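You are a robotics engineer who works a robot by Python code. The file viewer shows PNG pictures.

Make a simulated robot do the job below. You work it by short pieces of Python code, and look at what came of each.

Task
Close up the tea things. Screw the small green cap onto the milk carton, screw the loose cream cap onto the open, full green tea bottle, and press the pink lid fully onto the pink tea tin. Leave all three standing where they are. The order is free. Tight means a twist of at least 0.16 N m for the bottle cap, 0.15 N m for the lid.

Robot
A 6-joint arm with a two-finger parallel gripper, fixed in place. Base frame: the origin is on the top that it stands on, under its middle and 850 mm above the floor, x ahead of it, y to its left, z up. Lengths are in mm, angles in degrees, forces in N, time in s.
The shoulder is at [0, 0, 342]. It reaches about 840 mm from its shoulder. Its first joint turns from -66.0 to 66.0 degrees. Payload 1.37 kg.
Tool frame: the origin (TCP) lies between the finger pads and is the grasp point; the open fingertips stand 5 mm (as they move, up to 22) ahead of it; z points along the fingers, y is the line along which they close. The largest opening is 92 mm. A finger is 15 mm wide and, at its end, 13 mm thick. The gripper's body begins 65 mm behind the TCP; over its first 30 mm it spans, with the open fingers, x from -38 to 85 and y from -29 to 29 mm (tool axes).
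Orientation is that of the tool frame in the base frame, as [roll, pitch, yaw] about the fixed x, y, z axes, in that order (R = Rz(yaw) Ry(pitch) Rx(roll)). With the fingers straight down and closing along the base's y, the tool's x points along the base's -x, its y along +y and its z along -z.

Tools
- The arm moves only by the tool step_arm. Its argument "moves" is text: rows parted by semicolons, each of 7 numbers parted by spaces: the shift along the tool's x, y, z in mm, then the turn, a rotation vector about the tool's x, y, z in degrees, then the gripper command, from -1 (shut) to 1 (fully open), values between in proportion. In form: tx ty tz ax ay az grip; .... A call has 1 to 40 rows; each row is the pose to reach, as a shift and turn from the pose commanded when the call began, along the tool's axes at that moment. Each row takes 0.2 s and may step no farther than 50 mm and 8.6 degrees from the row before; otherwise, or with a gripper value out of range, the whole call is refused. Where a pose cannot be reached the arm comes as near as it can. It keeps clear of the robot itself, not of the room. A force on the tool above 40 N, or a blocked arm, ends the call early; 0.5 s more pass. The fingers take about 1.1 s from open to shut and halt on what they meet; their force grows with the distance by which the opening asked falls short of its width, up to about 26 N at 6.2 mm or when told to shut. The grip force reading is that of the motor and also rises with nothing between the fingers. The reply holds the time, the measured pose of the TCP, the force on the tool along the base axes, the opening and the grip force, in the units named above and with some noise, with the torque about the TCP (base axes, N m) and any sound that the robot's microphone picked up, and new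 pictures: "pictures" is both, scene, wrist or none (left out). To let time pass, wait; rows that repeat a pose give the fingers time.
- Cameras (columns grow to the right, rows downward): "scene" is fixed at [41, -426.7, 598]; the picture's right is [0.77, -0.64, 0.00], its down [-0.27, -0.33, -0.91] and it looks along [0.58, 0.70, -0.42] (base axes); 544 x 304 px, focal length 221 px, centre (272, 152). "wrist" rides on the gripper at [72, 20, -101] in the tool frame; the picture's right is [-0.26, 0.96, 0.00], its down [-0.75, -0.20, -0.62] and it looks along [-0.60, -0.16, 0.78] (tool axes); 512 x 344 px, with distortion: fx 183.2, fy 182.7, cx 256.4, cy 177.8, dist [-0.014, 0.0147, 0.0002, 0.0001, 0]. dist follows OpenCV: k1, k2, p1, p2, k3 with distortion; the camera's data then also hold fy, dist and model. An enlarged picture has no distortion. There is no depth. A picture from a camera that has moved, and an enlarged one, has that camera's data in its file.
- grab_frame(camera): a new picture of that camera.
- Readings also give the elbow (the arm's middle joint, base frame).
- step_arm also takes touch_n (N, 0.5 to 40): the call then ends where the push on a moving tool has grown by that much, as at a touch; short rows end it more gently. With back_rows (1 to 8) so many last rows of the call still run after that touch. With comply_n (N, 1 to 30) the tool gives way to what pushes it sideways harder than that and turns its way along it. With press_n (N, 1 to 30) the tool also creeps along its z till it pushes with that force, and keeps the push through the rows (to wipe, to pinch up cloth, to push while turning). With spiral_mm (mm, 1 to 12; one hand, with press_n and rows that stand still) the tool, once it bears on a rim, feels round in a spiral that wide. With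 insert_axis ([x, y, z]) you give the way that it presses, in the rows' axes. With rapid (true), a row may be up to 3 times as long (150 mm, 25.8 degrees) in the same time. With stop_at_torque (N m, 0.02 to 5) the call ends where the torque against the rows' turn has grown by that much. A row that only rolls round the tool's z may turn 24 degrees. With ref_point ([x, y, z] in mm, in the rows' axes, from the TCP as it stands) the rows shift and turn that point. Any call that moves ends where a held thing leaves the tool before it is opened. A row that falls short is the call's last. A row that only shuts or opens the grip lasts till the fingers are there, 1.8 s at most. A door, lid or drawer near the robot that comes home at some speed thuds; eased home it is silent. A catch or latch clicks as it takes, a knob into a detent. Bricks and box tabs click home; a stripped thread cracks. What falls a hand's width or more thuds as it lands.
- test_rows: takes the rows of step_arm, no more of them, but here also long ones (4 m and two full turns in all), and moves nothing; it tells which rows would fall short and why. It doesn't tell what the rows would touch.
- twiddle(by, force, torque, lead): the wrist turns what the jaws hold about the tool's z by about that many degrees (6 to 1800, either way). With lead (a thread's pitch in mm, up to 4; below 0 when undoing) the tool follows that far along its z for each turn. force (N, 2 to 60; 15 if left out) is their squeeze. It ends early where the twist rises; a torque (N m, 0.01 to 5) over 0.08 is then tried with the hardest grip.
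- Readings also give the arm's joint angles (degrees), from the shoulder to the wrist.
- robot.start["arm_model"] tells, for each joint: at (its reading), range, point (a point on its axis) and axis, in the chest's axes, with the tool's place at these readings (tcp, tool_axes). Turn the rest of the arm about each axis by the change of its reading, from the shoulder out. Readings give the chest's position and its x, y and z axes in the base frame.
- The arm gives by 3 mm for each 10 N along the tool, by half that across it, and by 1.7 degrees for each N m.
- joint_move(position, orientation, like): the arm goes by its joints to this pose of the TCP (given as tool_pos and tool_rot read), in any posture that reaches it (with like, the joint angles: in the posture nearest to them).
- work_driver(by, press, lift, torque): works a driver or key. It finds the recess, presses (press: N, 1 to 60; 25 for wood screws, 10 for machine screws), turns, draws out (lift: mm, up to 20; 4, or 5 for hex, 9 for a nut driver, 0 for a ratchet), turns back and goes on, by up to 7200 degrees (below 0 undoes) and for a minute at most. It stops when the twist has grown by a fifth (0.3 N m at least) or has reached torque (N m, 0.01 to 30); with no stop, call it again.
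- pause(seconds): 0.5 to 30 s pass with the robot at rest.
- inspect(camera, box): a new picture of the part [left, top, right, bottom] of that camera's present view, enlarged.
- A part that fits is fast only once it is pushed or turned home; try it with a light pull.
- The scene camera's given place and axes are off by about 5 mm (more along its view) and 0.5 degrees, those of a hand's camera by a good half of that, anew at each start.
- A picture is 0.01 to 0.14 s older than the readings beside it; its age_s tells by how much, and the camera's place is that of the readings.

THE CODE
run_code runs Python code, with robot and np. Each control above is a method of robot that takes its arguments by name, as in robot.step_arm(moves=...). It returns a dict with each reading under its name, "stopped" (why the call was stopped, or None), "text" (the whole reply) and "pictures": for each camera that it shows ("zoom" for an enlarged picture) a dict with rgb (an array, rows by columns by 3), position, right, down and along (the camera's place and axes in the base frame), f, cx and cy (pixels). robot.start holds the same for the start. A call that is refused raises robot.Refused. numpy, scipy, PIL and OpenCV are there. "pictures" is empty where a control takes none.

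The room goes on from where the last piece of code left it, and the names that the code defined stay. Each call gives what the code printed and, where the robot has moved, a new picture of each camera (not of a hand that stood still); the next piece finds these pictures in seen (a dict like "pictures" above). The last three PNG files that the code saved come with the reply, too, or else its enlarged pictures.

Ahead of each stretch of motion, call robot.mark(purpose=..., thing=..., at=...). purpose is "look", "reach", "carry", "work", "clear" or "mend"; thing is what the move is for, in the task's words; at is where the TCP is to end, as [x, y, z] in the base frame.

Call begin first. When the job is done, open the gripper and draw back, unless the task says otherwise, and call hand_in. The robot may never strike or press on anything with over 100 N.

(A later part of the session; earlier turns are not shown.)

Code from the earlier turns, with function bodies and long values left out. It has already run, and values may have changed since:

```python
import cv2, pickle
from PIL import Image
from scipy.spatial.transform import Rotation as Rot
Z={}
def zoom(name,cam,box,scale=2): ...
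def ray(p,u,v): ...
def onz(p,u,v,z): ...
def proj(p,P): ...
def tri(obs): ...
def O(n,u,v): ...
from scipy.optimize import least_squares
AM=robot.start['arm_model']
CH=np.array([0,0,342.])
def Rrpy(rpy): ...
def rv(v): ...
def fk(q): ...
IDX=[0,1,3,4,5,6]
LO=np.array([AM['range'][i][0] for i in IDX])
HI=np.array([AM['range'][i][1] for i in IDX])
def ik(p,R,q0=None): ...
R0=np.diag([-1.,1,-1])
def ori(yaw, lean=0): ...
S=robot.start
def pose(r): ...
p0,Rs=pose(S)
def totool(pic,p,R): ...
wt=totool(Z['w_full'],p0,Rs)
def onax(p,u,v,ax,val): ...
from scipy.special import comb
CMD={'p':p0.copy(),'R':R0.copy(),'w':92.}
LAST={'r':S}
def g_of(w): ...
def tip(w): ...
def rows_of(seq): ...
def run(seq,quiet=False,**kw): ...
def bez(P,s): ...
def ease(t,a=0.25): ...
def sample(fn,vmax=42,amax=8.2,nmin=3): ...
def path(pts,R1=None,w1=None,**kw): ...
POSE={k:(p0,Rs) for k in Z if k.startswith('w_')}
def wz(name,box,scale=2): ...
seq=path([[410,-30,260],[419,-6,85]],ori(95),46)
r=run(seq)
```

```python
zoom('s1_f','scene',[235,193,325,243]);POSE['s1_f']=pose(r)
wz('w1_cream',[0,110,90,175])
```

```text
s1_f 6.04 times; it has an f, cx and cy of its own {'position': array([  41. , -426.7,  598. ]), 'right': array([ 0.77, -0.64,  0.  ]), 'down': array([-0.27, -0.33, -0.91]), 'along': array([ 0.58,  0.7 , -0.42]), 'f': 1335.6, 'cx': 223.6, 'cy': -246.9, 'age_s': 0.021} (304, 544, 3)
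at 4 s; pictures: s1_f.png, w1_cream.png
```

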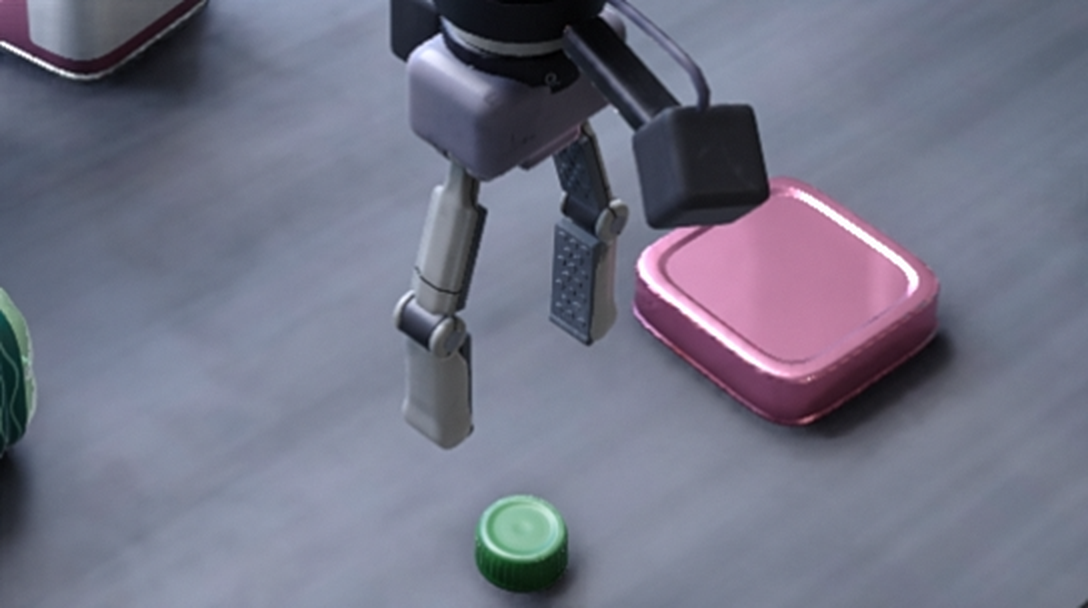

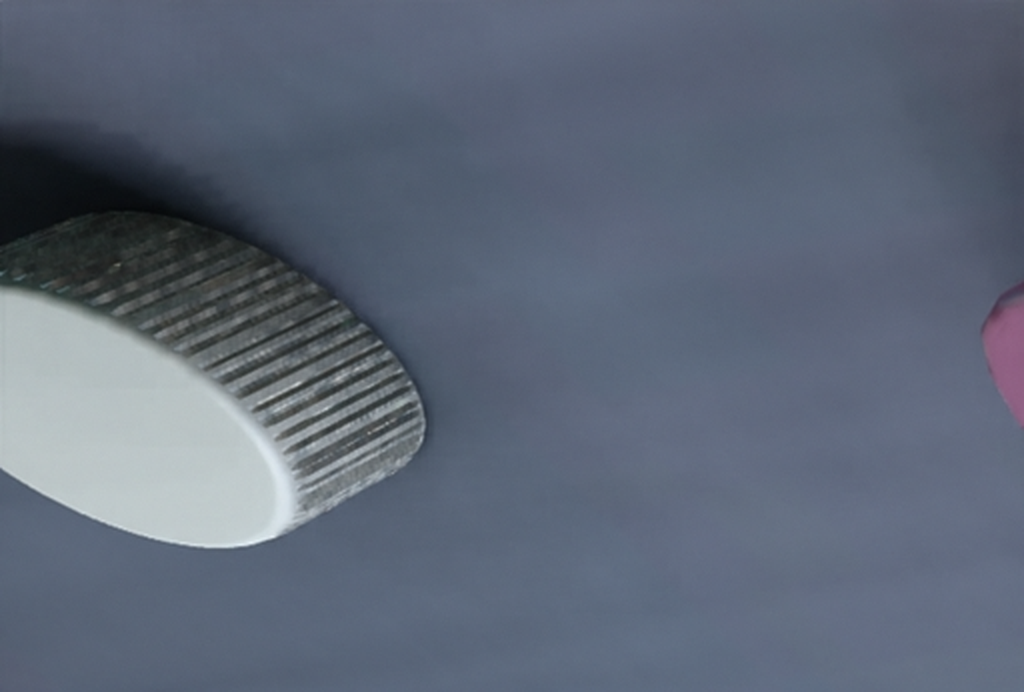

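```python
PAR={};PRI={}
def par(n,v,s=100.):
    PAR[n]=np.atleast_1d(np.array(v,float));PRI[n]=(PAR[n].copy(),np.ones(len(PAR[n]))*s)
par('wt',[0,0,0],2.5);par('wr',[0,0,0],.35);par('st',[0,0,0],5);par('sr',[0,0,0],.5);par('wf',0,.003);par('sf',0,.003)
def cam(n,P=None):
    P=PAR if P is None else P
    d=dict(Z[n])
    if n[0]=='w':
        p,R=POSE[n];M=rv(R@P['wr']);d['position']=d['position']+R@P['wt'];k=1+P['wf'][0]
    else:
        M=rv(P['sr']);d['position']=d['position']+P['st'];k=1+P['sf'][0]
    for a in('right','down','along'): d[a]=M@d[a]
    d['f']=d['f']*k
    if 'fy' in d: d['fy']=d['fy']*k
    return d
TH=np.linspace(0,2*np.pi,91)
def circ(c,r,z): return np.stack([c[0]+r*np.cos(TH),c[1]+r*np.sin(TH),TH*0+z],1)
def rsq(c,yaw,h,r,z):
    pts=[]
    for k in range(4):
        a=np.radians(np.linspace(0,90,10)+90*k);cc=np.array([[1,1],[-1,1],[-1,-1],[1,-1]][k])*(h-r)
        pts.append(np.stack([cc[0]+r*np.cos(a),cc[1]+r*np.sin(a),a*0],1))
    pts=np.vstack(pts+[pts[0][:1]])
    return pts@rv([0,0,yaw]).T+[c[0],c[1],z]
def intool(n,X): p,R=POSE[n]; return np.atleast_2d(X)@R.T+p
OBS=[]
def ob(n,fn,uv,s=2.,tag=''): OBS.append((n,fn,np.atleast_2d(np.array(uv,float)),s,tag))
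def res1(o,P,C):
    n,fn,uv,s,tag=o
    if n not in C: C[n]=cam(n,P)
    q=proj(C[n],fn(P))*2
    if len(q)==1: return (q-uv).ravel()/s
    a=q[:-1];d=q[1:]-a;L=(d*d).sum(1)+1e-12
    t=np.clip(((uv[:,None]-a)*d).sum(2)/L,0,1);e=uv[:,None]-a-t[...,None]*d;D=np.linalg.norm(e,axis=2);i=D.argmin(1);k=np.arange(len(uv))
    return D[k,i]*np.sign(d[i,0]*e[k,i,1]-d[i,1]*e[k,i,0])/s
def solve(free=None,show=True,tags=None):
    free=list(PAR) if free is None else free
    obs=[o for o in OBS if tags is None or any(o[4].startswith(t) for t in tags)]
    def unp(x):
        P=dict(PAR);i=0
        for n in free: P[n]=x[i:i+len(PAR[n])];i+=len(PAR[n])
        return P
    def f(x):
        P=unp(x);C={}
        return np.concatenate([res1(o,P,C) for o in obs]+[(P[n]-PRI[n][0])/PRI[n][1] for n in free])
    s=least_squares(f,np.concatenate([PAR[n] for n in free]),loss='soft_l1',f_scale=2,x_scale='jac',max_nfev=40)
    sd=unp(np.sqrt(np.diag(np.linalg.pinv(s.jac.T@s.jac))))
    PAR.update(unp(s.x))
    for n in free: print(n,PAR[n],'+-',sd[n])
    if show:
        print('; '.join('%s %s %.1f'%(o[0],o[4],np.sqrt(np.mean(res1(o,PAR,{})**2))*o[3]) for o in obs))
def draw(n,curves=None,name=None):
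    im=cv2.resize(Z[n]['rgb'],None,fx=2,fy=2,interpolation=cv2.INTER_CUBIC).copy();c=cam(n)
    for X in (curves if curves is not None else [o[1](PAR) for o in OBS if o[0]==n]):
        q=((proj(c,X)*2-.5)*16).round().astype(np.int32)
        if len(q)==1: cv2.circle(im,tuple(int(x) for x in q[0]),48,(255,0,0),1,cv2.LINE_AA,4)
        else: cv2.polylines(im,[q],False,(255,255,0),1,cv2.LINE_AA,4)
    Image.fromarray(im).save((name or 'd_'+n)+'.png')
par('z0',0,.7)
par('g',[419,-6,13]);par('gr',13.)
for n,uv in [('s_lid',(341,467)),('w_caps',(403,145)),('w1_cap',(497,374))]: ob(n,lambda P:P['g'],uv,2.5,'g')
ob('w1_cap',lambda P:circ(P['g'],P['gr'][0],P['z0'][0]),[(497,162),(420,183),(575,183),(362,240),(635,245),(337,315),(657,320)],3,'gb')
ob('s_lid',lambda P:circ(P['g'],P['gr'][0],P['z0'][0]),[(341,532),(305,517),(377,519)],2,'gb')
par('l',[547,14,0]);par('lp',[29,9,18]);par('lb',[38,15])
lp=lambda P:rsq(P['l'],P['l'][2],*P['lp'])
lb=lambda P:rsq(P['l'],P['l'][2],*P['lb'],P['z0'][0]+.7)
ob('w1_lid',lp,[(190,240),(350,207),(500,181),(560,181),(620,213),(678,300),(790,500),(806,550),(770,583),(600,606),(480,616),(420,592),(300,450),(185,310),(170,270)],4,'lp')
ob('w_caps',lp,[(480,459),(560,443),(577,500),(573,580),(500,617),(410,633),(389,560),(390,495)],3,'lp')
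ob('s_lid',lp,[(540,163),(600,135),(670,173),(728,220),(680,267),(615,301),(545,259),(484,208)],3,'lp')
ob('w1_lid',lb,[(200,122),(400,80),(600,47),(690,78),(790,220),(880,405),(915,490)],4,'lb')
ob('s_lid',lb,[(450,247),(520,311),(610,365),(690,322),(754,274)],3,'lb')
ob('w_caps',lb,[(349,500),(360,455),(450,418),(550,397)],3,'lb')
par('c',[677,-26,17]);par('cr',[15,15.5])
ob('s_bbase',lambda P:P['c'],(341,229),3,'c');ob('w_bottle',lambda P:P['c'],(510,143),2.5,'c')
ct=lambda P:circ(P['c'],P['cr'][0],P['c'][2]); cb=lambda P:circ(P['c'],P['cr'][1],P['z0'][0])
ob('w1_cream',ct,[(20,289),(130,329),(230,398),(287,480),(270,537),(200,547),(100,521),(10,473)],6,'ct')
ob('w1_cream',cb,[(120,210),(250,246),(350,310),(415,385),(425,430)],6,'cb')
ob('s_bbase',ct,[(266,218),(325,183),(415,238),(355,276)],3,'ct')
ob('s_bbase',cb,[(345,331),(285,311),(400,314)],4,'cb')
ob('w_bottle',cb,[(500,85),(466,103),(535,96)],3,'cb')
par('m',[678.5,-91.6,205])
ob('s_bottle',lambda P:P['m'],(652,73),2.5,'m');ob('w_bottle',lambda P:P['m'],(459,612),3,'m')
# fingers
par('hub',[11,8.3,-44],3);par('pad',[7.5,0,0],[.7,.7,1.5]);par('padl',37,3)
def hub(n,sy,w,sx=1): return lambda P:intool(n,[sx*P['hub'][0],sy*(w/2+P['hub'][1]),tip(w)+P['hub'][2]])
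def padc(n,sx,sy,w,b=0): return lambda P:intool(n,[sx*P['pad'][0],sy*(w/2+P['pad'][1]),tip(w)+P['pad'][2]-b*P['padl'][0]])
ob('w_full',hub('w_full',-1,91.7),(92,345),2,'hub');ob('w_full',hub('w_full',1,91.7),(917,190),2,'hub')
ob('w1_fing',hub('w1_fing',-1,44.8),(173,391),2,'hub');ob('w1_fing',hub('w1_fing',1,44.8),(800,261),2,'hub')
ob('s1_f',hub('s1_f',-1,44.8),(615,220),2,'hub');ob('s1_f',hub('s1_f',1,44.8),(451,338),2,'hub')
for n,w,L in [('w_full',91.7,[(1,-1,0,233,177),(-1,-1,0,268,238),(1,-1,1,157,320),(-1,-1,1,208,375),(1,1,0,741,63),(-1,1,0,742,135)]),('w1_fing',44.8,[(1,-1,0,315,186),(-1,-1,0,352,272),(1,-1,1,257,364),(-1,-1,1,308,447),(1,1,0,653,105),(-1,1,1,727,368),(1,1,1,708,269)]),('s1_f',44.8,[(1,-1,0,586,345),(-1,-1,0,550,322)])]:
    for sx,sy,b,u,v in L: ob(n,padc(n,sx,sy,w,b),(u,v),3.5,'pad')
solve()
draw('w1_lid');draw('w1_fing');draw('s_lid')
```

```text
wt [0.71 1.48 3.17] +- [0.68 0.38 0.97]
wr [ 0.36 -0.08  0.42] +- [0.09 0.12 0.18]
st [-4.25 -3.5  -3.91] +- [3.08 3.6  3.34]
sr [ 0.22 -0.13 -0.47] +- [0.26 0.18 0.22]
wf [0.] +- [0.]
sf [-0.] +- [0.]
z0 [0.39] +- [0.68]
g [419.73  -9.8   10.79] +- [0.19 0.51 0.93]
gr [13.44] +- [0.17]
l [549.72   9.68  -0.65] +- [0.84 0.83 0.58]
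lp [30.38 10.5  17.04] +- [0.27 0.94 0.98]
lb [38.81 15.09] +- [0.53 1.4 ]
c [678.55 -31.16  15.6 ] +- [1.47 1.08 0.92]
cr [15.27 14.94] +- [0.25 0.57]
m [686.38 -94.16 198.03] +- [4.13 1.48 2.68]
hub [  9.06   9.84 -39.62] +- [0.53 0.32 0.96]
pad [ 7.08  1.12 -0.45] +- [0.19 0.27 0.98]
padl [34.91] +- [0.49]
s_lid g 0.5; w_caps g 0.9; w1_cap g 0.6; w1_cap gb 1.3; s_lid gb 1.0; w1_lid lp 3.1; w_caps lp 1.0; s_lid lp 1.6; w1_lid lb 1.4; s_lid lb 0.8; w_caps lb 1.1; s_bbase c 0.3; w_bottle c 1.2; w1_cream ct 1.5; w1_cream cb 2.3; s_bbase ct 1.1; s_bbase cb 0.7; w_bottle cb 0.9; s_bottle m 0.1; w_bottle m 0.1; w_full hub 7.4; w_full hub 10.3; w1_fing hub 1.8; w1_fing hub 4.0; s1_f hub 2.0; s1_f hub 0.8; w_full pad 7.0; w_full pad 5.5; w_full pad 6.9; w_full pad 6.7; w_full pad 4.6; w_full pad 1.8; w1_fing pad 2.5; w1_fing pad 4.6; w1_fing pad 8.1; w1_fing pad 5.9; w1_fing pad 8.4; w1_fing pad 0.9; w1_fing pad 2.1; s1_f pad 0.1; s1_f pad 1.5
at 4 s; pictures: d_w1_lid.png, d_w1_fing.png, d_s_lid.png
```

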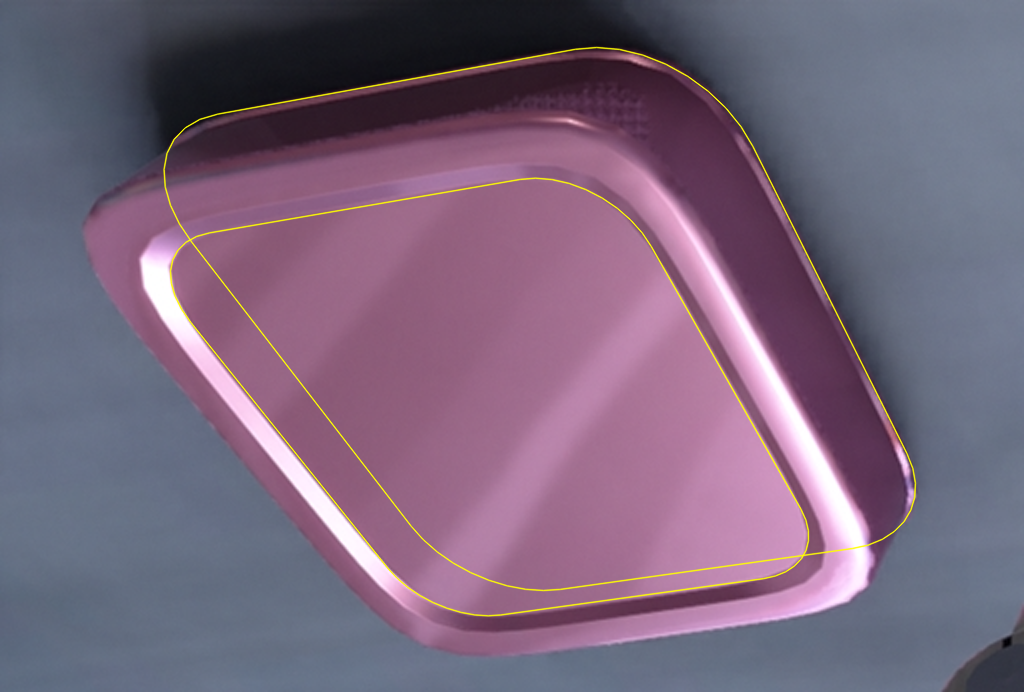

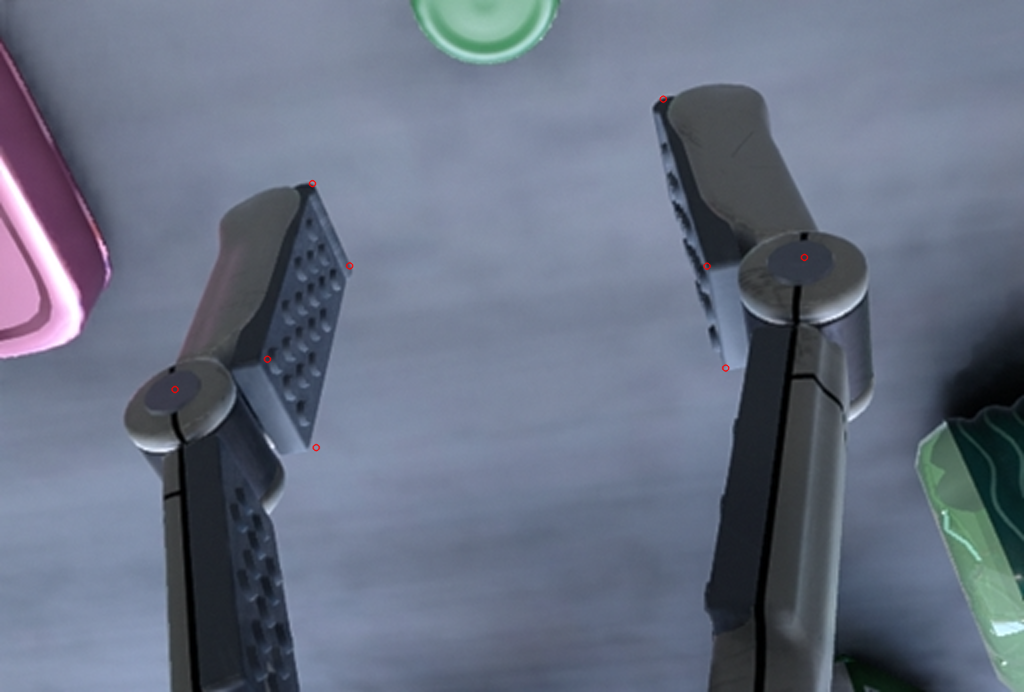

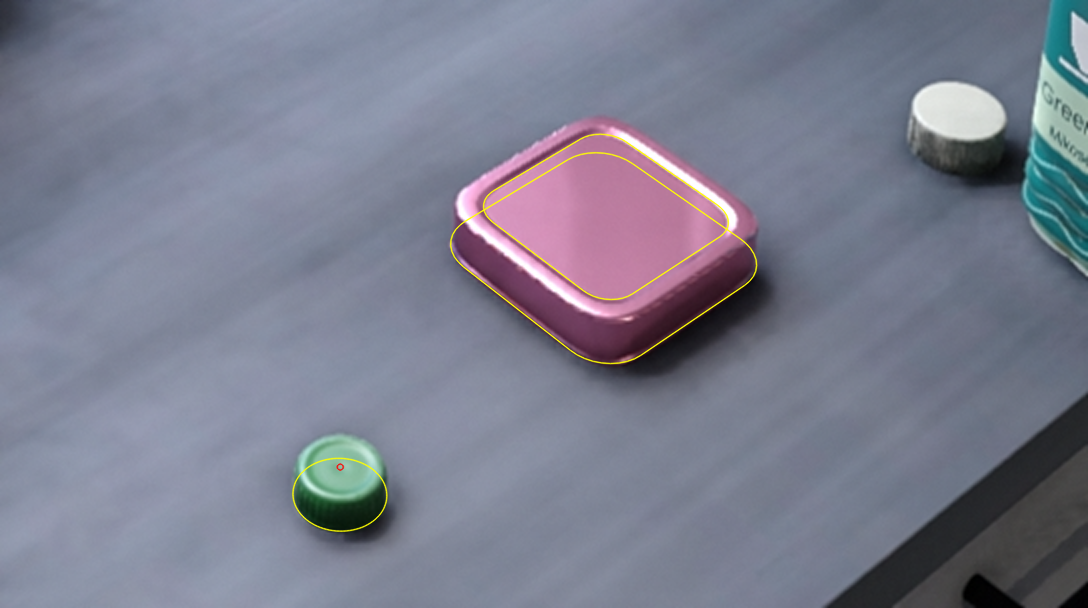

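```python
OBS[:]=[o for o in OBS if o[4] not in('hub','pad')]
par('d45',[0,0],[.5,2]);par('d92',[0,0],[.5,.7])
def dd(P,w): return P['d92'] if w>80 else P['d45']
def hub(n,sy,w,sx=1): return lambda P:intool(n,[sx*P['hub'][0],sy*(w/2+P['hub'][1]+dd(P,w)[0]),tip(w)+P['hub'][2]+dd(P,w)[1]])
def padc(n,sx,sy,w,b=0): return lambda P:intool(n,[sx*P['pad'][0],sy*(w/2+P['pad'][1]+dd(P,w)[0]+b*P['padt'][0]),tip(w)+P['pad'][2]-b*P['padl'][0]+dd(P,w)[1]])
par('padt',0,1)
ob('w_full',hub('w_full',-1,91.7),(92,345),2,'hub');ob('w_full',hub('w_full',1,91.7),(917,190),2,'hub')
ob('w1_fing',hub('w1_fing',-1,44.8),(173,391),2,'hub');ob('w1_fing',hub('w1_fing',1,44.8),(800,261),2,'hub')
ob('s1_f',hub('s1_f',-1,44.8),(615,220),2,'hub');ob('s1_f',hub('s1_f',1,44.8),(451,338),2,'hub')
for n,w,L in [('w_full',91.7,[(1,-1,0,233,177),(-1,-1,0,268,238),(1,-1,1,157,320),(-1,-1,1,208,375),(1,1,0,741,63),(-1,1,0,742,135)]),('w1_fing',44.8,[(1,-1,0,315,186),(-1,-1,0,352,272),(1,-1,1,257,364),(-1,-1,1,308,447),(1,1,0,655,101),(-1,1,1,727,368),(1,1,1,708,269)]),('s1_f',44.8,[(1,-1,0,586,345),(-1,-1,0,550,322)])]:
    for sx,sy,b,u,v in L: ob(n,padc(n,sx,sy,w,b),(u,v),3.5,'pad')
solve()
```

```text
wt [0.13 1.19 3.48] +- [0.75 0.39 1.  ]
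wr [ 0.34 -0.06  0.32] +- [0.09 0.11 0.15]
st [-1.87 -3.65 -2.23] +- [3.12 3.54 3.26]
sr [ 0.17  0.01 -0.33] +- [0.26 0.18 0.21]
wf [0.] +- [0.]
sf [-0.] +- [0.]
z0 [0.46] +- [0.7]
g [419.73  -9.47  10.89] +- [0.19 0.54 0.95]
gr [13.41] +- [0.17]
l [549.54  10.23  -0.54] +- [0.85 0.81 0.58]
lp [30.34 10.5  17.04] +- [0.27 0.94 1.  ]
lb [38.78 15.1 ] +- [0.53 1.4 ]
c [678.32 -30.35  15.54] +- [1.46 0.99 0.93]
cr [15.26 15.  ] +- [0.25 0.57]
m [685.9  -93.61 198.46] +- [4.12 1.37 2.69]
hub [  9.04   9.63 -38.71] +- [0.52 0.5  1.05]
pad [ 7.16  0.45 -0.22] +- [0.18 0.43 1.05]
padl [33.96] +- [0.49]
d45 [-0.15 -1.72] +- [0.36 0.71]
d92 [0.44 0.37] +- [0.41 0.66]
padt [0.97] +- [0.31]
s_lid g 0.6; w_caps g 0.6; w1_cap g 0.6; w1_cap gb 1.3; s_lid gb 0.9; w1_lid lp 3.1; w_caps lp 1.0; s_lid lp 1.6; w1_lid lb 1.4; s_lid lb 0.8; w_caps lb 1.2; s_bbase c 0.3; w_bottle c 0.8; w1_cream ct 1.4; w1_cream cb 1.8; s_bbase ct 1.1; s_bbase cb 0.6; w_bottle cb 0.5; s_bottle m 0.1; w_bottle m 0.1; w_full hub 3.2; w_full hub 8.7; w1_fing hub 1.2; w1_fing hub 2.9; s1_f hub 2.1; s1_f hub 1.1; w_full pad 5.1; w_full pad 5.8; w_full pad 1.0; w_full pad 3.1; w_full pad 4.8; w_full pad 3.6; w1_fing pad 0.7; w1_fing pad 2.0; w1_fing pad 5.4; w1_fing pad 4.4; w1_fing pad 2.9; w1_fing pad 1.8; w1_fing pad 2.6; s1_f pad 0.9; s1_f pad 2.7
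at 4 s; pictures: none, as the robot has not moved
```

```python
robot.mark(purpose='reach',thing='small green cap',at=[419.7,-9.5,24.5])
T=np.array([420.2,-9.6,24.3])
seq=path([[420.2,-9.6,55],T],None,40,vmax=20)
seq+= [(T,CMD['R'],40),(T,CMD['R'],0)]
r=run(seq)
wz('w2_cap',[200,115,320,195])
```

```text
clock: 5.9
tool_pos: [421.1, -8.5, 23.3]
tool_rot: [-179.9, -0.1, -84.8]
force: [0.4, -0.7, -0.2]
mean force: [-0.02, -0.03, 0.16]
moment: [0.0, 0.03, -0.01]
grip_width: 27.3
gripper_force: 26.1
joint angles: [1.2, 61.5, 0.0, 105.9, -0.2, 12.5, -96.1]
elbow: [328.2, -4.2, 486.6]
joints allow a turn about the tool's z of: [270.0, -70.0]
chest position: [-1.1, 1.2, 341.8]
chest axes: [[1.0, 0.0, 0.0], [0.0, 1.0, 0.0], [0.0, 0.0, 1.0]]
at 6 s; pictures: scene, wrist, w2_cap.png
```

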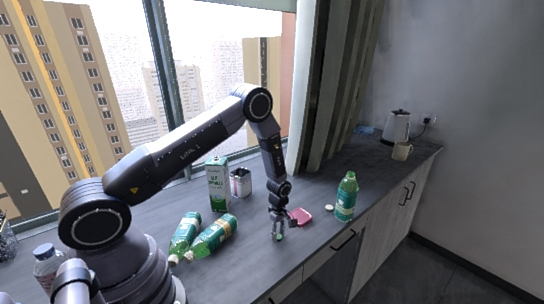

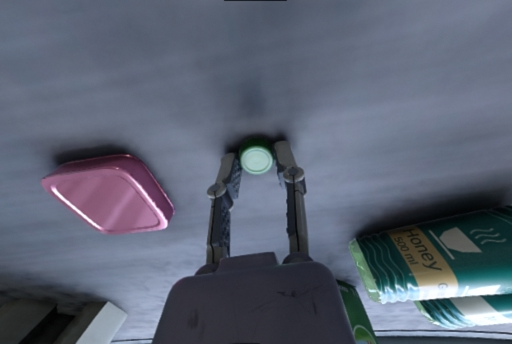

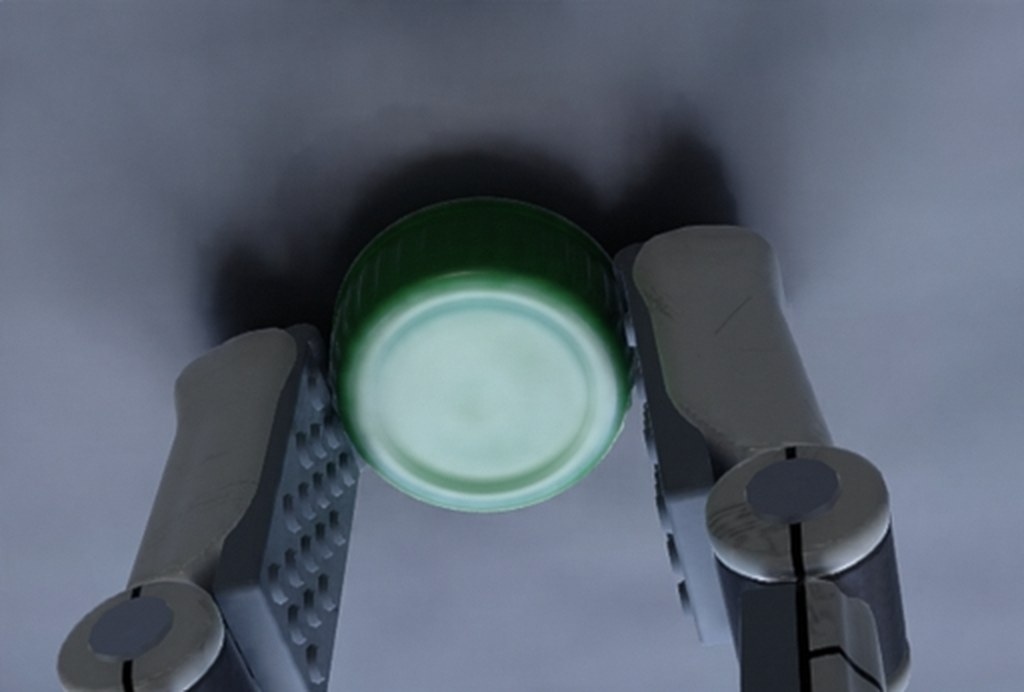

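```python
for i in range(3):
    g=robot.grab_frame(camera='wrist');print(g['pictures']['wrist']['position'],g.get('tool_pos'),g['text'][:80])
par('gh',[0,0,12,23])
def tcirc(n,c,r,z): return intool(n,circ(c,r,z))
ob('w2_cap',lambda P:intool('w2_cap',P['gh'][:3]),(484,397),3,'gh')
ob('w2_cap',lambda P:tcirc('w2_cap',P['gh'],P['gr'][0],P['gh'][3]),[(480,196),(400,219),(560,216),(350,268),(605,255),(331,335)],3,'gh')
solve(['gh'],tags=['gh'])
print(intool('w2_cap',PAR['gh'][:3]))
c=cam('w2_cap');print(onz(c,242,198.5,10.9))
def Oc(n,u,v): return (cam(n),u/2,v/2)
B=[onz(*Oc('s_base',u,v),0) for u,v in [(263,507),(448,520),(502,402)]];print((B[0]+B[2])/2)
for z in (215,220,225):
    T=np.array([onz(*Oc('s_neck',u,v),z) for u,v in [(45,472),(612,502),(777,243),(250,218)]]);print(T.mean(0),onz(*Oc('s_neck',414,268),z+10.5))
print('window',onz(*Oc('s_carton',800,130),0),onz(*Oc('s_carton',150,358),0))
print('curtain',onz(*Oc('s_bottle',77,103),0),onz(*Oc('s_bottle',0,55),0))
```

```text
[407.3 -81.9 125.4] None taken
[407.3 -81.9 125.4] None taken
[407.3 -81.9 125.4] None taken
gh [ 1.78  1.41 11.39 21.26] +- [1.14 0.42 1.87 2.53]
w2_cap gh 1.2; w2_cap gh 1.3
[[419.88 -10.42  11.91]]
[419.86  -9.73  10.9 ]
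[353.03 267.83   0.  ]
[357.94 278.19 215.  ] [358.82 279.8  225.5 ]
[353.76 268.89 220.  ] [354.51 270.21 230.5 ]
[349.57 259.59 225.  ] [350.19 260.62 235.5 ]
window [707.51 559.74   0.  ] [372.   561.47   0.  ]
curtain [750.58 252.95   0.  ] [754.06 316.03   0.  ]
at 6 s; pictures: none, as the robot has not moved
```

```python
for n,uvs in [('w2_cap',[(131,627),(792,489)]),('w1_fing',[(173,391),(800,261)]),('w_full',[(92,345),(917,190)])]:
    for lab,c in(('cal',cam(n)),('nom',Z[n])):
        wt=totool(c,*POSE[n])
        a=np.array([onax(wt,u/2,v/2,0,9) for u,v in uvs]);print(n,lab,a.ravel(),a.mean(0),wt['position'],np.round(wt['right']*1000),np.round(wt['along']*1000))
wz('w2_lid',[30,140,185,245])
zoom('s2_f',"scene",[235,203,325,253]);POSE['s2_f']=pose(r)
```

```text
w2_cap cal [  9.   -21.73 -18.34   9.    24.08 -18.78] [  9.     1.17 -18.56] [ 72.16  21.4  -98.53] [-270.  963.    3.] [-604. -172.  778.]
w2_cap nom [  9.   -21.91 -21.85   9.    23.72 -22.24] [  9.     0.9  -22.05] [  72.03   20.22 -102.01] [-265.  964.   -2.] [-604. -164.  780.]
w1_fing cal [  9.   -32.13 -19.88   9.    31.54 -19.97] [  9.    -0.3  -19.93] [ 71.75  19.49 -97.55] [-265.  964.    4.] [-604. -169.  779.]
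w1_fing nom [  9.   -32.26 -23.4    9.    31.18 -23.43] [  9.    -0.54 -23.42] [  71.62   18.3  -101.03] [-260.  966.   -1.] [-604. -162.  780.]
w_full cal [  9.   -55.28 -33.1    9.    57.11 -33.63] [  9.     0.91 -33.37] [ 72.56  21.21 -97.29] [-266.  964.    3.] [-603. -169.  780.]
w_full nom [  9.   -55.18 -36.56   9.    56.75 -37.12] [  9.     0.78 -36.84] [  72.42   20.02 -100.76] [-261.  965.   -2.] [-603. -161.  782.]
s2_f 6.04 times; it has an f, cx and cy of its own {'position': array([  41. , -426.7,  598. ]), 'right': array([ 0.77, -0.64,  0.  ]), 'down': array([-0.27, -0.33, -0.91]), 'along': array([ 0.58,  0.7 , -0.42]), 'f': 1335.6, 'cx': 223.6, 'cy': -307.4, 'age_s': 0.025} (304, 544, 3)
at 6 s; pictures: w2_lid.png, s2_f.png
```

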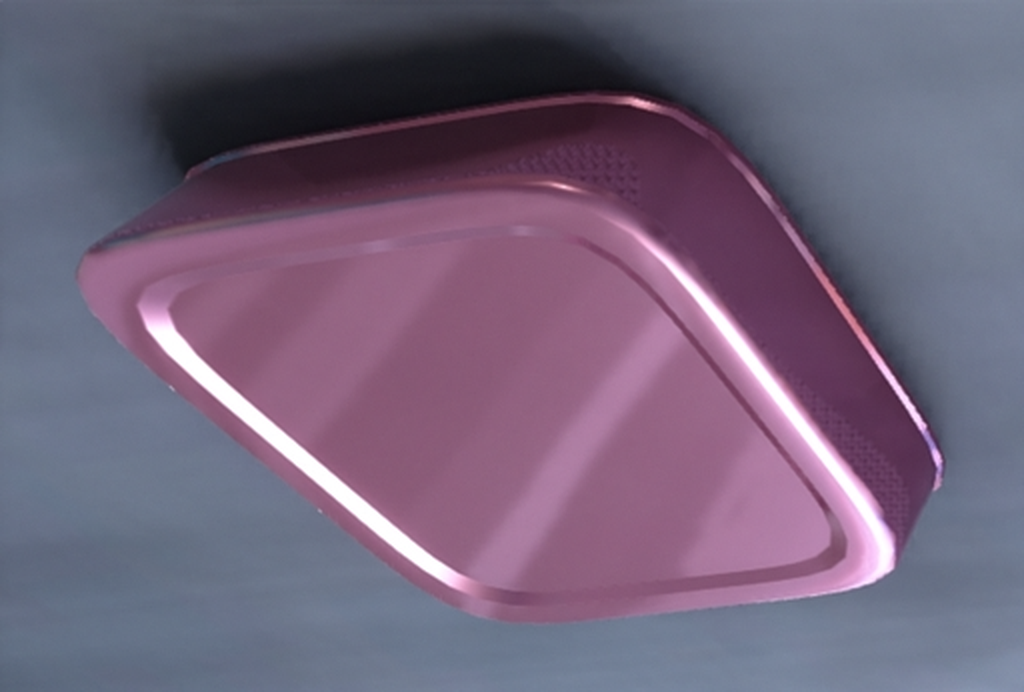

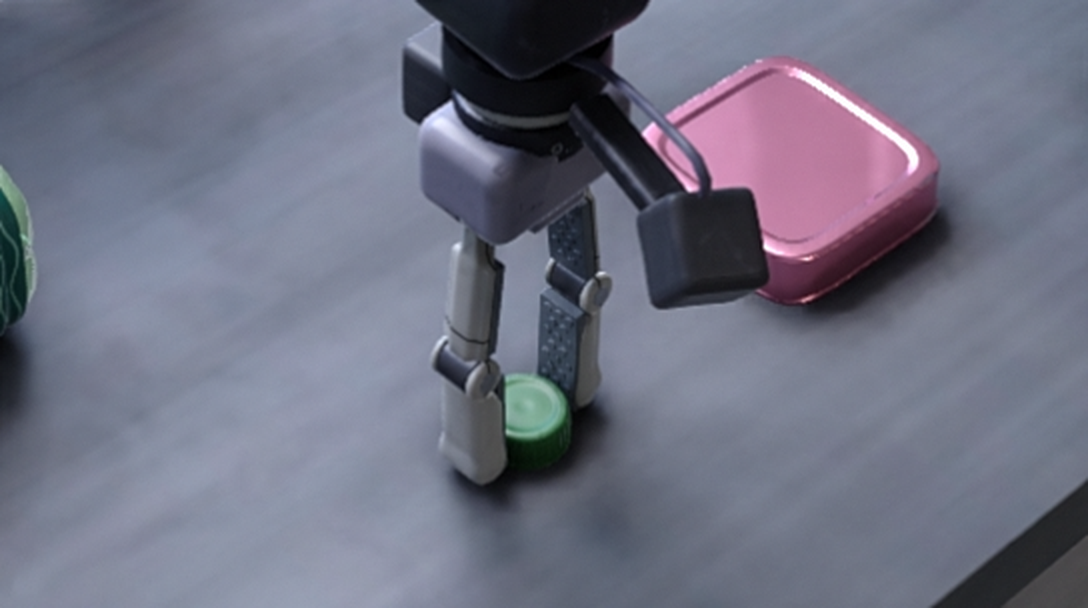

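```python
_r=np.array([-0.2625,0.9649,0]);_r/=np.linalg.norm(_r);_a=np.array([-0.6033,-0.1641,0.7804]);_a-=_r*(_a@_r);_a/=np.linalg.norm(_a)
CT=np.stack([_r,np.cross(_a,_r),_a],1);CP=np.array([72.3,19.67,-101.])
def cpose(pic):
    M=np.stack([pic['right'],pic['down'],pic['along']],1);R=Rot.from_matrix(M@CT.T).as_matrix()
    return pic['position']-R@CP,R
def now(): return cpose(robot.grab_frame(camera='wrist')['pictures']['wrist'])
for n in Z:
    if n[0]=='w': POSE[n]=cpose(Z[n])
POSE['s1_f']=POSE['w1'];POSE['s2_f']=POSE['w2_cap']
def wz(name,box,scale=2):
    r=robot.inspect(camera='wrist',box=[int(round(b)) for b in box]);p=r['pictures']['zoom'];Z[name]=p;POSE[name]=cpose(p)
    im=Image.fromarray(p['rgb']); im.resize((im.width*scale,im.height*scale),Image.LANCZOS).save(name+'.png')
def sz(name,box,scale=2):
    r=robot.inspect(camera='scene',box=[int(round(b)) for b in box]);p=r['pictures']['zoom'];Z[name]=p;POSE[name]=now()
    im=Image.fromarray(p['rgb']); im.resize((im.width*scale,im.height*scale),Image.LANCZOS).save(name+'.png')
for n in('w0','w1','w2_cap'): print(POSE[n][0],Rot.from_matrix(POSE[n][1]).as_euler('xyz',degrees=True))
par('d27',[0,0],[.7,2])
def dd(P,w): return P['d92'] if w>80 else P['d45'] if w>35 else P['d27']
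ob('w2_cap',hub('w2_cap',-1,27.3),(131,627),2.5,'hub');ob('w2_cap',hub('w2_cap',1,27.3),(792,489),2.5,'hub')
ob('s2_f',hub('s2_f',-1,27.3),(598,292),2,'hub');ob('s2_f',hub('s2_f',1,27.3),(486,381),2,'hub')
ob('w2_lid',lp,[(190,292),(350,255),(500,238),(560,238),(620,266),(700,346),(800,475),(832,540),(790,573),(650,588),(520,593),(470,577),(320,454),(190,343),(168,312)],4,'lp')
ob('w2_lid',lb,[(200,165),(400,119),(600,90),(690,114),(790,220),(890,365),(944,468)],4,'lb')
OBS[:]=[o for o in OBS if o[4]!='gh'];PAR.pop('gh');par('g2',[419.8,-9.7])
ob('w2_cap',lambda P:[*P['g2'],P['g'][2]],(484,397),3,'g2');ob('s2_f',lambda P:[*P['g2'],P['g'][2]],(524,407),2.5,'g2')
ob('w2_cap',lambda P:circ(P['g2'],P['gr'][0],P['z0'][0]),[(480,196),(400,219),(560,216),(350,268),(605,255),(331,335)],3,'g2')
solve()
p,R=POSE['w2_cap'];print('cap bottom in tool',R.T@(np.r_[PAR['g2'],PAR['z0']]-p))
```

```text
[ 371.99 -154.24  368.02] [ 179.94    0.03 -179.9 ]
[419.28  -4.9   85.26] [179.93   0.15 -84.95]
[420.48  -8.15  24.39] [179.98  -0.   -84.94]
wt [0.3  0.24 1.97] +- [0.67 0.32 0.85]
wr [ 0.18 -0.08  0.09] +- [0.08 0.1  0.13]
st [-0.96 -6.36 -0.06] +- [2.94 3.59 2.98]
sr [ 0.2   0.04 -0.11] +- [0.25 0.17 0.19]
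wf [0.] +- [0.]
sf [-0.] +- [0.]
z0 [-0.01] +- [0.64]
g [420.13  -8.55  10.46] +- [0.16 0.45 0.79]
gr [13.56] +- [0.15]
l [550.59  11.75  -0.22] +- [0.58 0.64 0.47]
lp [30.71 11.11 16.52] +- [0.21 0.79 0.79]
lb [39.17 15.57] +- [0.38 1.15]
c [680.01 -28.73  15.1 ] +- [1.27 0.88 0.91]
cr [15.3  15.13] +- [0.25 0.6 ]
m [687.72 -92.38 198.61] +- [4.08 1.31 2.68]
hub [  8.74   9.85 -40.1 ] +- [0.4  0.41 0.95]
pad [ 7.19  0.23 -1.72] +- [0.18 0.38 1.02]
padl [34.31] +- [0.49]
d45 [ 0.08 -0.16] +- [0.31 0.65]
d92 [ 0.3  -0.11] +- [0.35 0.6 ]
padt [1.4] +- [0.28]
d27 [-0.45 -0.12] +- [0.34 0.66]
g2 [420.66  -8.55] +- [0.18 0.54]
s_lid g 1.0; w_caps g 0.9; w1_cap g 0.7; w1_cap gb 1.2; s_lid gb 1.2; w1_lid lp 3.7; w_caps lp 0.9; s_lid lp 1.7; w1_lid lb 1.9; s_lid lb 0.7; w_caps lb 1.0; s_bbase c 0.3; w_bottle c 1.4; w1_cream ct 1.4; w1_cream cb 1.9; s_bbase ct 1.1; s_bbase cb 0.5; w_bottle cb 0.9; s_bottle m 0.4; w_bottle m 0.4; w_full hub 1.2; w_full hub 0.1; w1_fing hub 0.3; w1_fing hub 0.2; s1_f hub 1.4; s1_f hub 0.7; w_full pad 0.7; w_full pad 4.4; w_full pad 1.9; w_full pad 1.9; w_full pad 1.0; w_full pad 2.7; w1_fing pad 0.9; w1_fing pad 2.1; w1_fing pad 2.6; w1_fing pad 2.2; w1_fing pad 2.6; w1_fing pad 0.9; w1_fing pad 2.2; s1_f pad 1.5; s1_f pad 3.2; w2_cap hub 0.7; w2_cap hub 0.3; s2_f hub 2.2; s2_f hub 0.8; w2_lid lp 4.3; w2_lid lb 2.6; w2_cap g2 1.7; s2_f g2 1.3; w2_cap g2 1.4
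cap bottom in tool [ 0.41 -0.14 24.4 ]
at 6 s; pictures: none, as the robot has not moved
```

```python
B=[onz(*Oc('s_base',u,v),0) for u,v in [(263,507),(448,520),(502,402)]];N=(B[0]+B[2])/2;print(N)
CMD['p']=POSE['w2_cap'][0].copy()
seq=path([[420,-8,260],[390,110,345],[N[0]+.5,N[1]+1,300]],ori(202),0)
print(len(seq),[tuple(s[0].round()) for s in seq[-9:]]); t=robot.test_rows(moves=rows_of(seq))['text'];print(t)
assert 'every row' in t
robot.mark(purpose='carry',thing='small green cap',at=[354,269,255])
r=run(seq)
print(now()[0])
wz('w3_neck',[205,100,310,180]);wz('w3_wide',[120,0,400,200]);sz('s3_neck',[175,125,265,175])
```

```text
[352.03 269.33   0.  ]
18 [(np.float64(395.0), np.float64(94.0), np.float64(285.0)), (np.float64(388.0), np.float64(120.0), np.float64(298.0)), (np.float64(382.0), np.float64(148.0), np.float64(307.0)), (np.float64(374.0), np.float64(178.0), np.float64(311.0)), (np.float64(367.0), np.float64(209.0), np.float64(311.0)), (np.float64(361.0), np.float64(235.0), np.float64(308.0)), (np.float64(356.0), np.float64(255.0), np.float64(304.0)), (np.float64(353.0), np.float64(266.0), np.float64(301.0)), (np.float64(353.0), np.float64(270.0), np.float64(300.0))]
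every row is in reach
clock: 10.0
tool_pos: [352.4, 268.8, 298.8]
tool_rot: [-179.9, -0.3, 22.1]
force: [-0.3, 0.0, 0.4]
moment: [-0.02, 0.0, 0.01]
grip_width: 27.3
gripper_force: 26.0
joint angles: [-37.3, 29.0, 0.0, 98.6, 0.0, 52.1, -164.8]
elbow: [160.0, 122.8, 640.0]
joints allow a turn about the tool's z of: [330.0, 0.0]
chest position: [-1.1, 1.2, 341.8]
chest axes: [[1.0, 0.0, 0.0], [0.0, 1.0, 0.0], [0.0, 0.0, 1.0]]
[352.54 269.3  299.47]
at 10 s; pictures: scene, wrist, w3_neck.png, w3_wide.png, s3_neck.png
```

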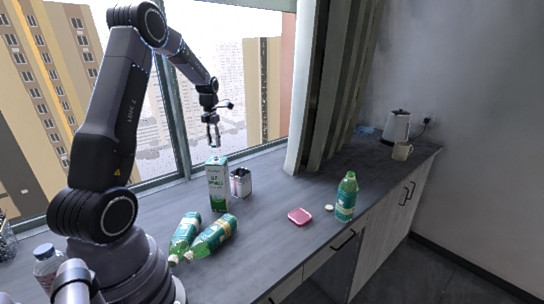

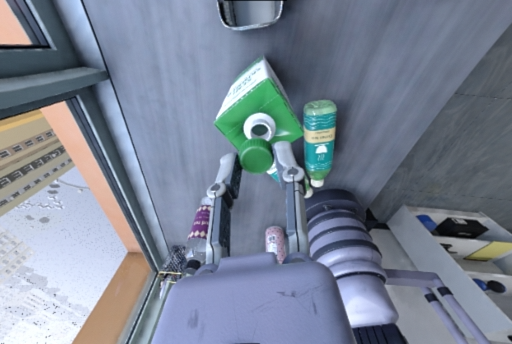

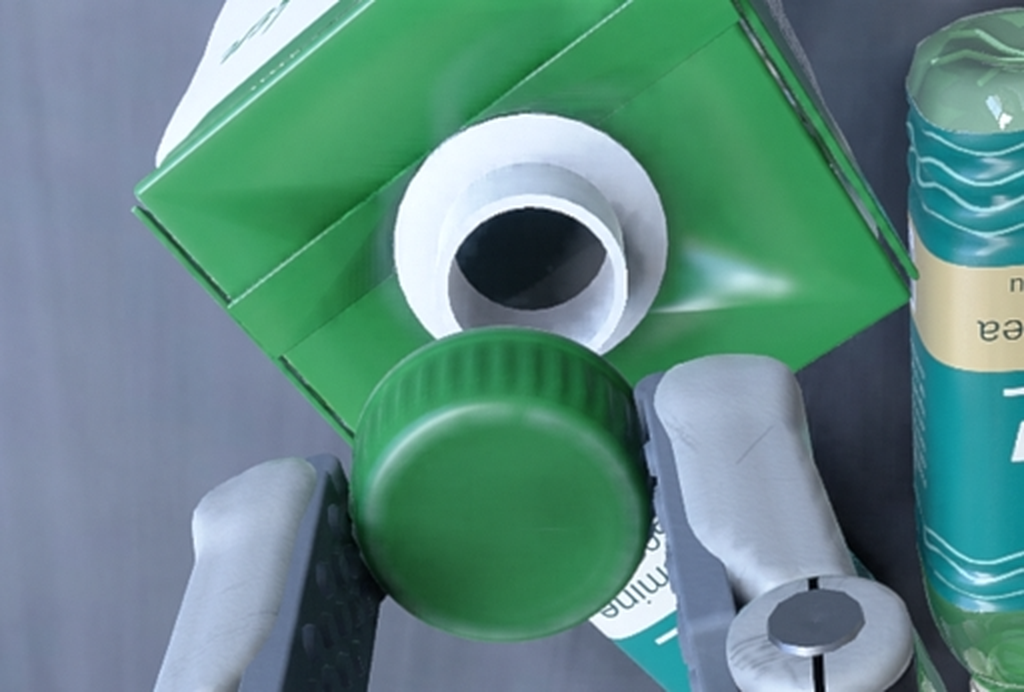

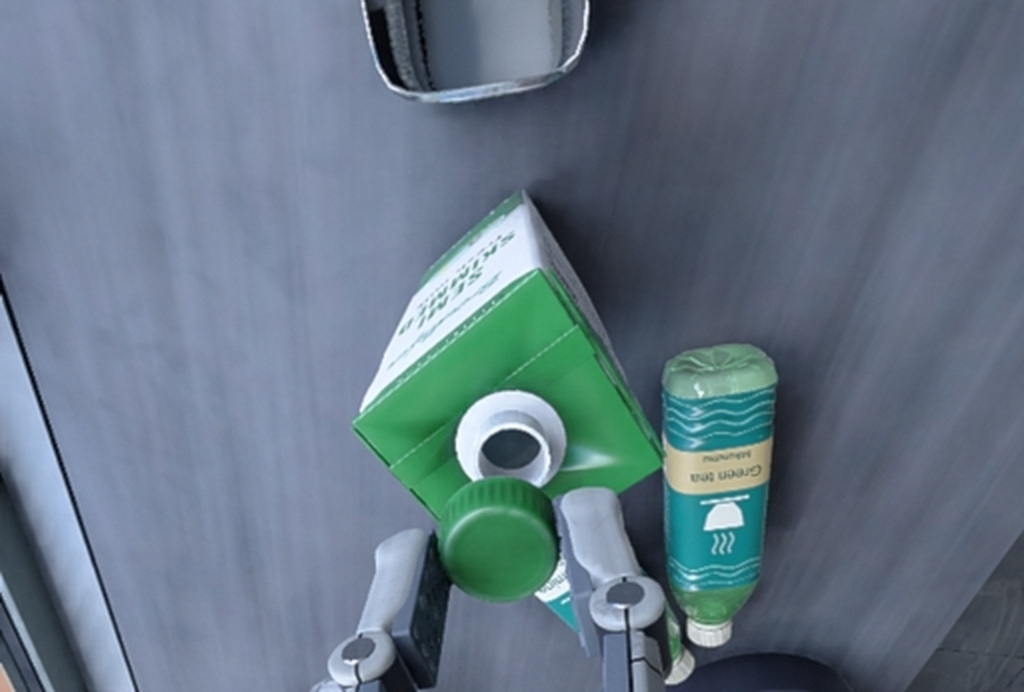

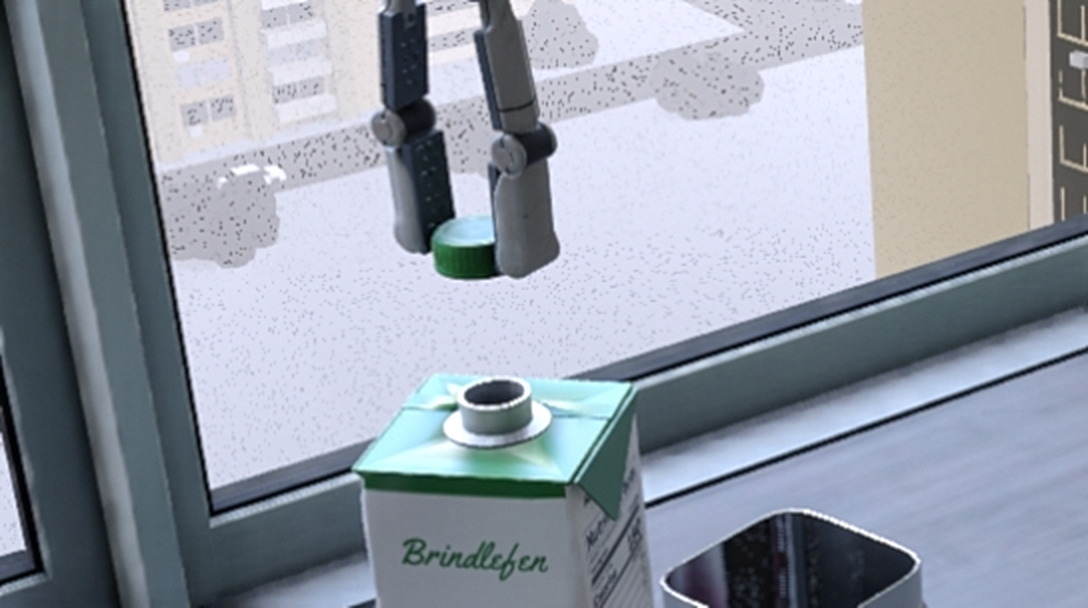

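```python
ob('s3_neck',hub('s3_neck',-1,27.3,-1),(386,128),2,'hub');ob('s3_neck',hub('s3_neck',1,27.3,-1),(507,153),2,'hub')
par('n',[353,268,231]);par('nr',11.);par('nf',[353,268,221]);par('nfr',16.5)
nt=lambda P:circ(P['n'],P['nr'][0],P['n'][2]); nf=lambda P:circ(P['nf'],P['nfr'][0],P['nf'][2])
ob('w3_neck',nt,[(531,195),(470,217),(434,283),(446,328),(598,219),(628,284),(615,330)],2.5,'nt')
ob('s_neck',nt,[(317,272),(414,226),(511,262),(405,311),(345,243),(480,295),(350,303),(480,235)],4,'nt')
ob('w3_neck',nf,[(531,113),(440,146),(395,240),(420,317),(625,149),(667,243),(640,319)],2.5,'nf')
ob('s_neck',nf,[(279,358),(320,398),(410,411),(510,386),(565,335),(535,300),(300,327)],4,'nf')
ob('w3_neck',lambda P:intool('w3_neck',(circ(P['g2'],P['gr'][0],P['z0'][0])-POSE['w2_cap'][0])@POSE['w2_cap'][1]),[(503,326),(430,345),(580,345),(375,395),(625,383)],3,'gin')
ob('s3_neck',lambda P:intool('s3_neck',(circ(P['g2'],P['gr'][0],P['z0'][0])-POSE['w2_cap'][0])@POSE['w2_cap'][1]),[(470,280),(445,275),(433,265)],2,'gin')
par('k1',[353,314,221]);par('k2',[398,268,221]);par('k3',[353,223,221]);par('k4',[398,268])
for k,a,b in [('k1',(354,422),(250,218)),('k2',(540,268),(777,243)),('k3',(660,466),(612,502))]:
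    ob('w3_wide',lambda P,k=k:P[k],a,2,k);ob('s_neck',lambda P,k=k:P[k],b,5,k)
for n,uv in [('w3_wide',(523,189)),('s_base',(502,402)),('w_carton',(712,146))]: ob(n,lambda P:[*P['k4'],P['z0'][0]],uv,3,'k4')
solve()
draw('w3_neck');draw('s_neck');wz('w3_tin',[200,0,300,67])
```

```text
wt [0.48 0.34 2.15] +- [0.55 0.26 0.81]
wr [ 0.24 -0.11  0.05] +- [0.06 0.08 0.11]
st [-1.97 -4.07 -0.68] +- [2.48 2.06 2.42]
sr [ 0.01 -0.11 -0.11] +- [0.15 0.13 0.14]
wf [0.] +- [0.]
sf [-0.] +- [0.]
z0 [0.06] +- [0.64]
g [420.15  -8.65  10.26] +- [0.16 0.3  0.77]
gr [13.6] +- [0.13]
l [550.46  11.67  -0.16] +- [0.5  0.51 0.47]
lp [30.69 11.08 16.62] +- [0.2  0.79 0.78]
lb [39.12 15.54] +- [0.38 1.15]
c [679.89 -28.67  15.34] +- [1.04 0.7  0.89]
cr [15.3  14.98] +- [0.24 0.55]
m [685.45 -92.49 200.05] +- [3.22 1.24 2.28]
hub [  8.62   9.99 -39.75] +- [0.32 0.38 0.89]
pad [ 7.21  0.25 -1.49] +- [0.17 0.37 0.92]
padl [34.34] +- [0.48]
d45 [ 0.07 -0.09] +- [0.32 0.64]
d92 [ 0.37 -0.09] +- [0.35 0.6 ]
padt [1.43] +- [0.28]
d27 [-0.51 -0.05] +- [0.34 0.64]
g2 [420.6   -8.57] +- [0.15 0.32]
n [350.63 266.36 232.65] +- [0.28 0.18 0.74]
nr [10.92] +- [0.11]
nf [350.8  266.39 222.4 ] +- [0.27 0.19 0.74]
nfr [16.04] +- [0.11]
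k1 [351.45 312.38 221.48] +- [0.53 0.6  1.  ]
k2 [397.19 265.39 221.6 ] +- [0.46 0.49 0.98]
k3 [349.73 220.53 221.2 ] +- [0.56 0.62 0.91]
k4 [396.26 266.77] +- [0.77 0.95]
s_lid g 1.0; w_caps g 0.6; w1_cap g 0.5; w1_cap gb 1.3; s_lid gb 1.2; w1_lid lp 3.8; w_caps lp 0.9; s_lid lp 1.7; w1_lid lb 2.1; s_lid lb 0.7; w_caps lb 1.2; s_bbase c 0.3; w_bottle c 1.4; w1_cream ct 1.4; w1_cream cb 2.4; s_bbase ct 1.2; s_bbase cb 0.9; w_bottle cb 1.1; s_bottle m 0.3; w_bottle m 0.3; w_full hub 1.1; w_full hub 0.4; w1_fing hub 0.2; w1_fing hub 0.3; s1_f hub 2.0; s1_f hub 0.8; w_full pad 0.8; w_full pad 4.5; w_full pad 1.5; w_full pad 1.8; w_full pad 0.7; w_full pad 2.4; w1_fing pad 0.9; w1_fing pad 2.2; w1_fing pad 2.7; w1_fing pad 2.1; w1_fing pad 2.8; w1_fing pad 1.2; w1_fing pad 2.0; s1_f pad 1.5; s1_f pad 3.3; w2_cap hub 0.6; w2_cap hub 0.6; s2_f hub 2.3; s2_f hub 0.6; w2_lid lp 4.3; w2_lid lb 2.7; w2_cap g2 1.4; s2_f g2 1.7; w2_cap g2 1.7; s3_neck hub 0.9; s3_neck hub 0.9; w3_neck nt 0.5; s_neck nt 2.2; w3_neck nf 0.6; s_neck nf 1.5; w3_neck gin 1.9; s3_neck gin 1.3; w3_wide k1 0.7; s_neck k1 1.7; w3_wide k2 0.6; s_neck k2 2.0; w3_wide k3 1.7; s_neck k3 4.3; w3_wide k4 3.8; s_base k4 1.6; w_carton k4 3.0
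at 10 s; pictures: d_w3_neck.png, d_s_neck.png, w3_tin.png
```

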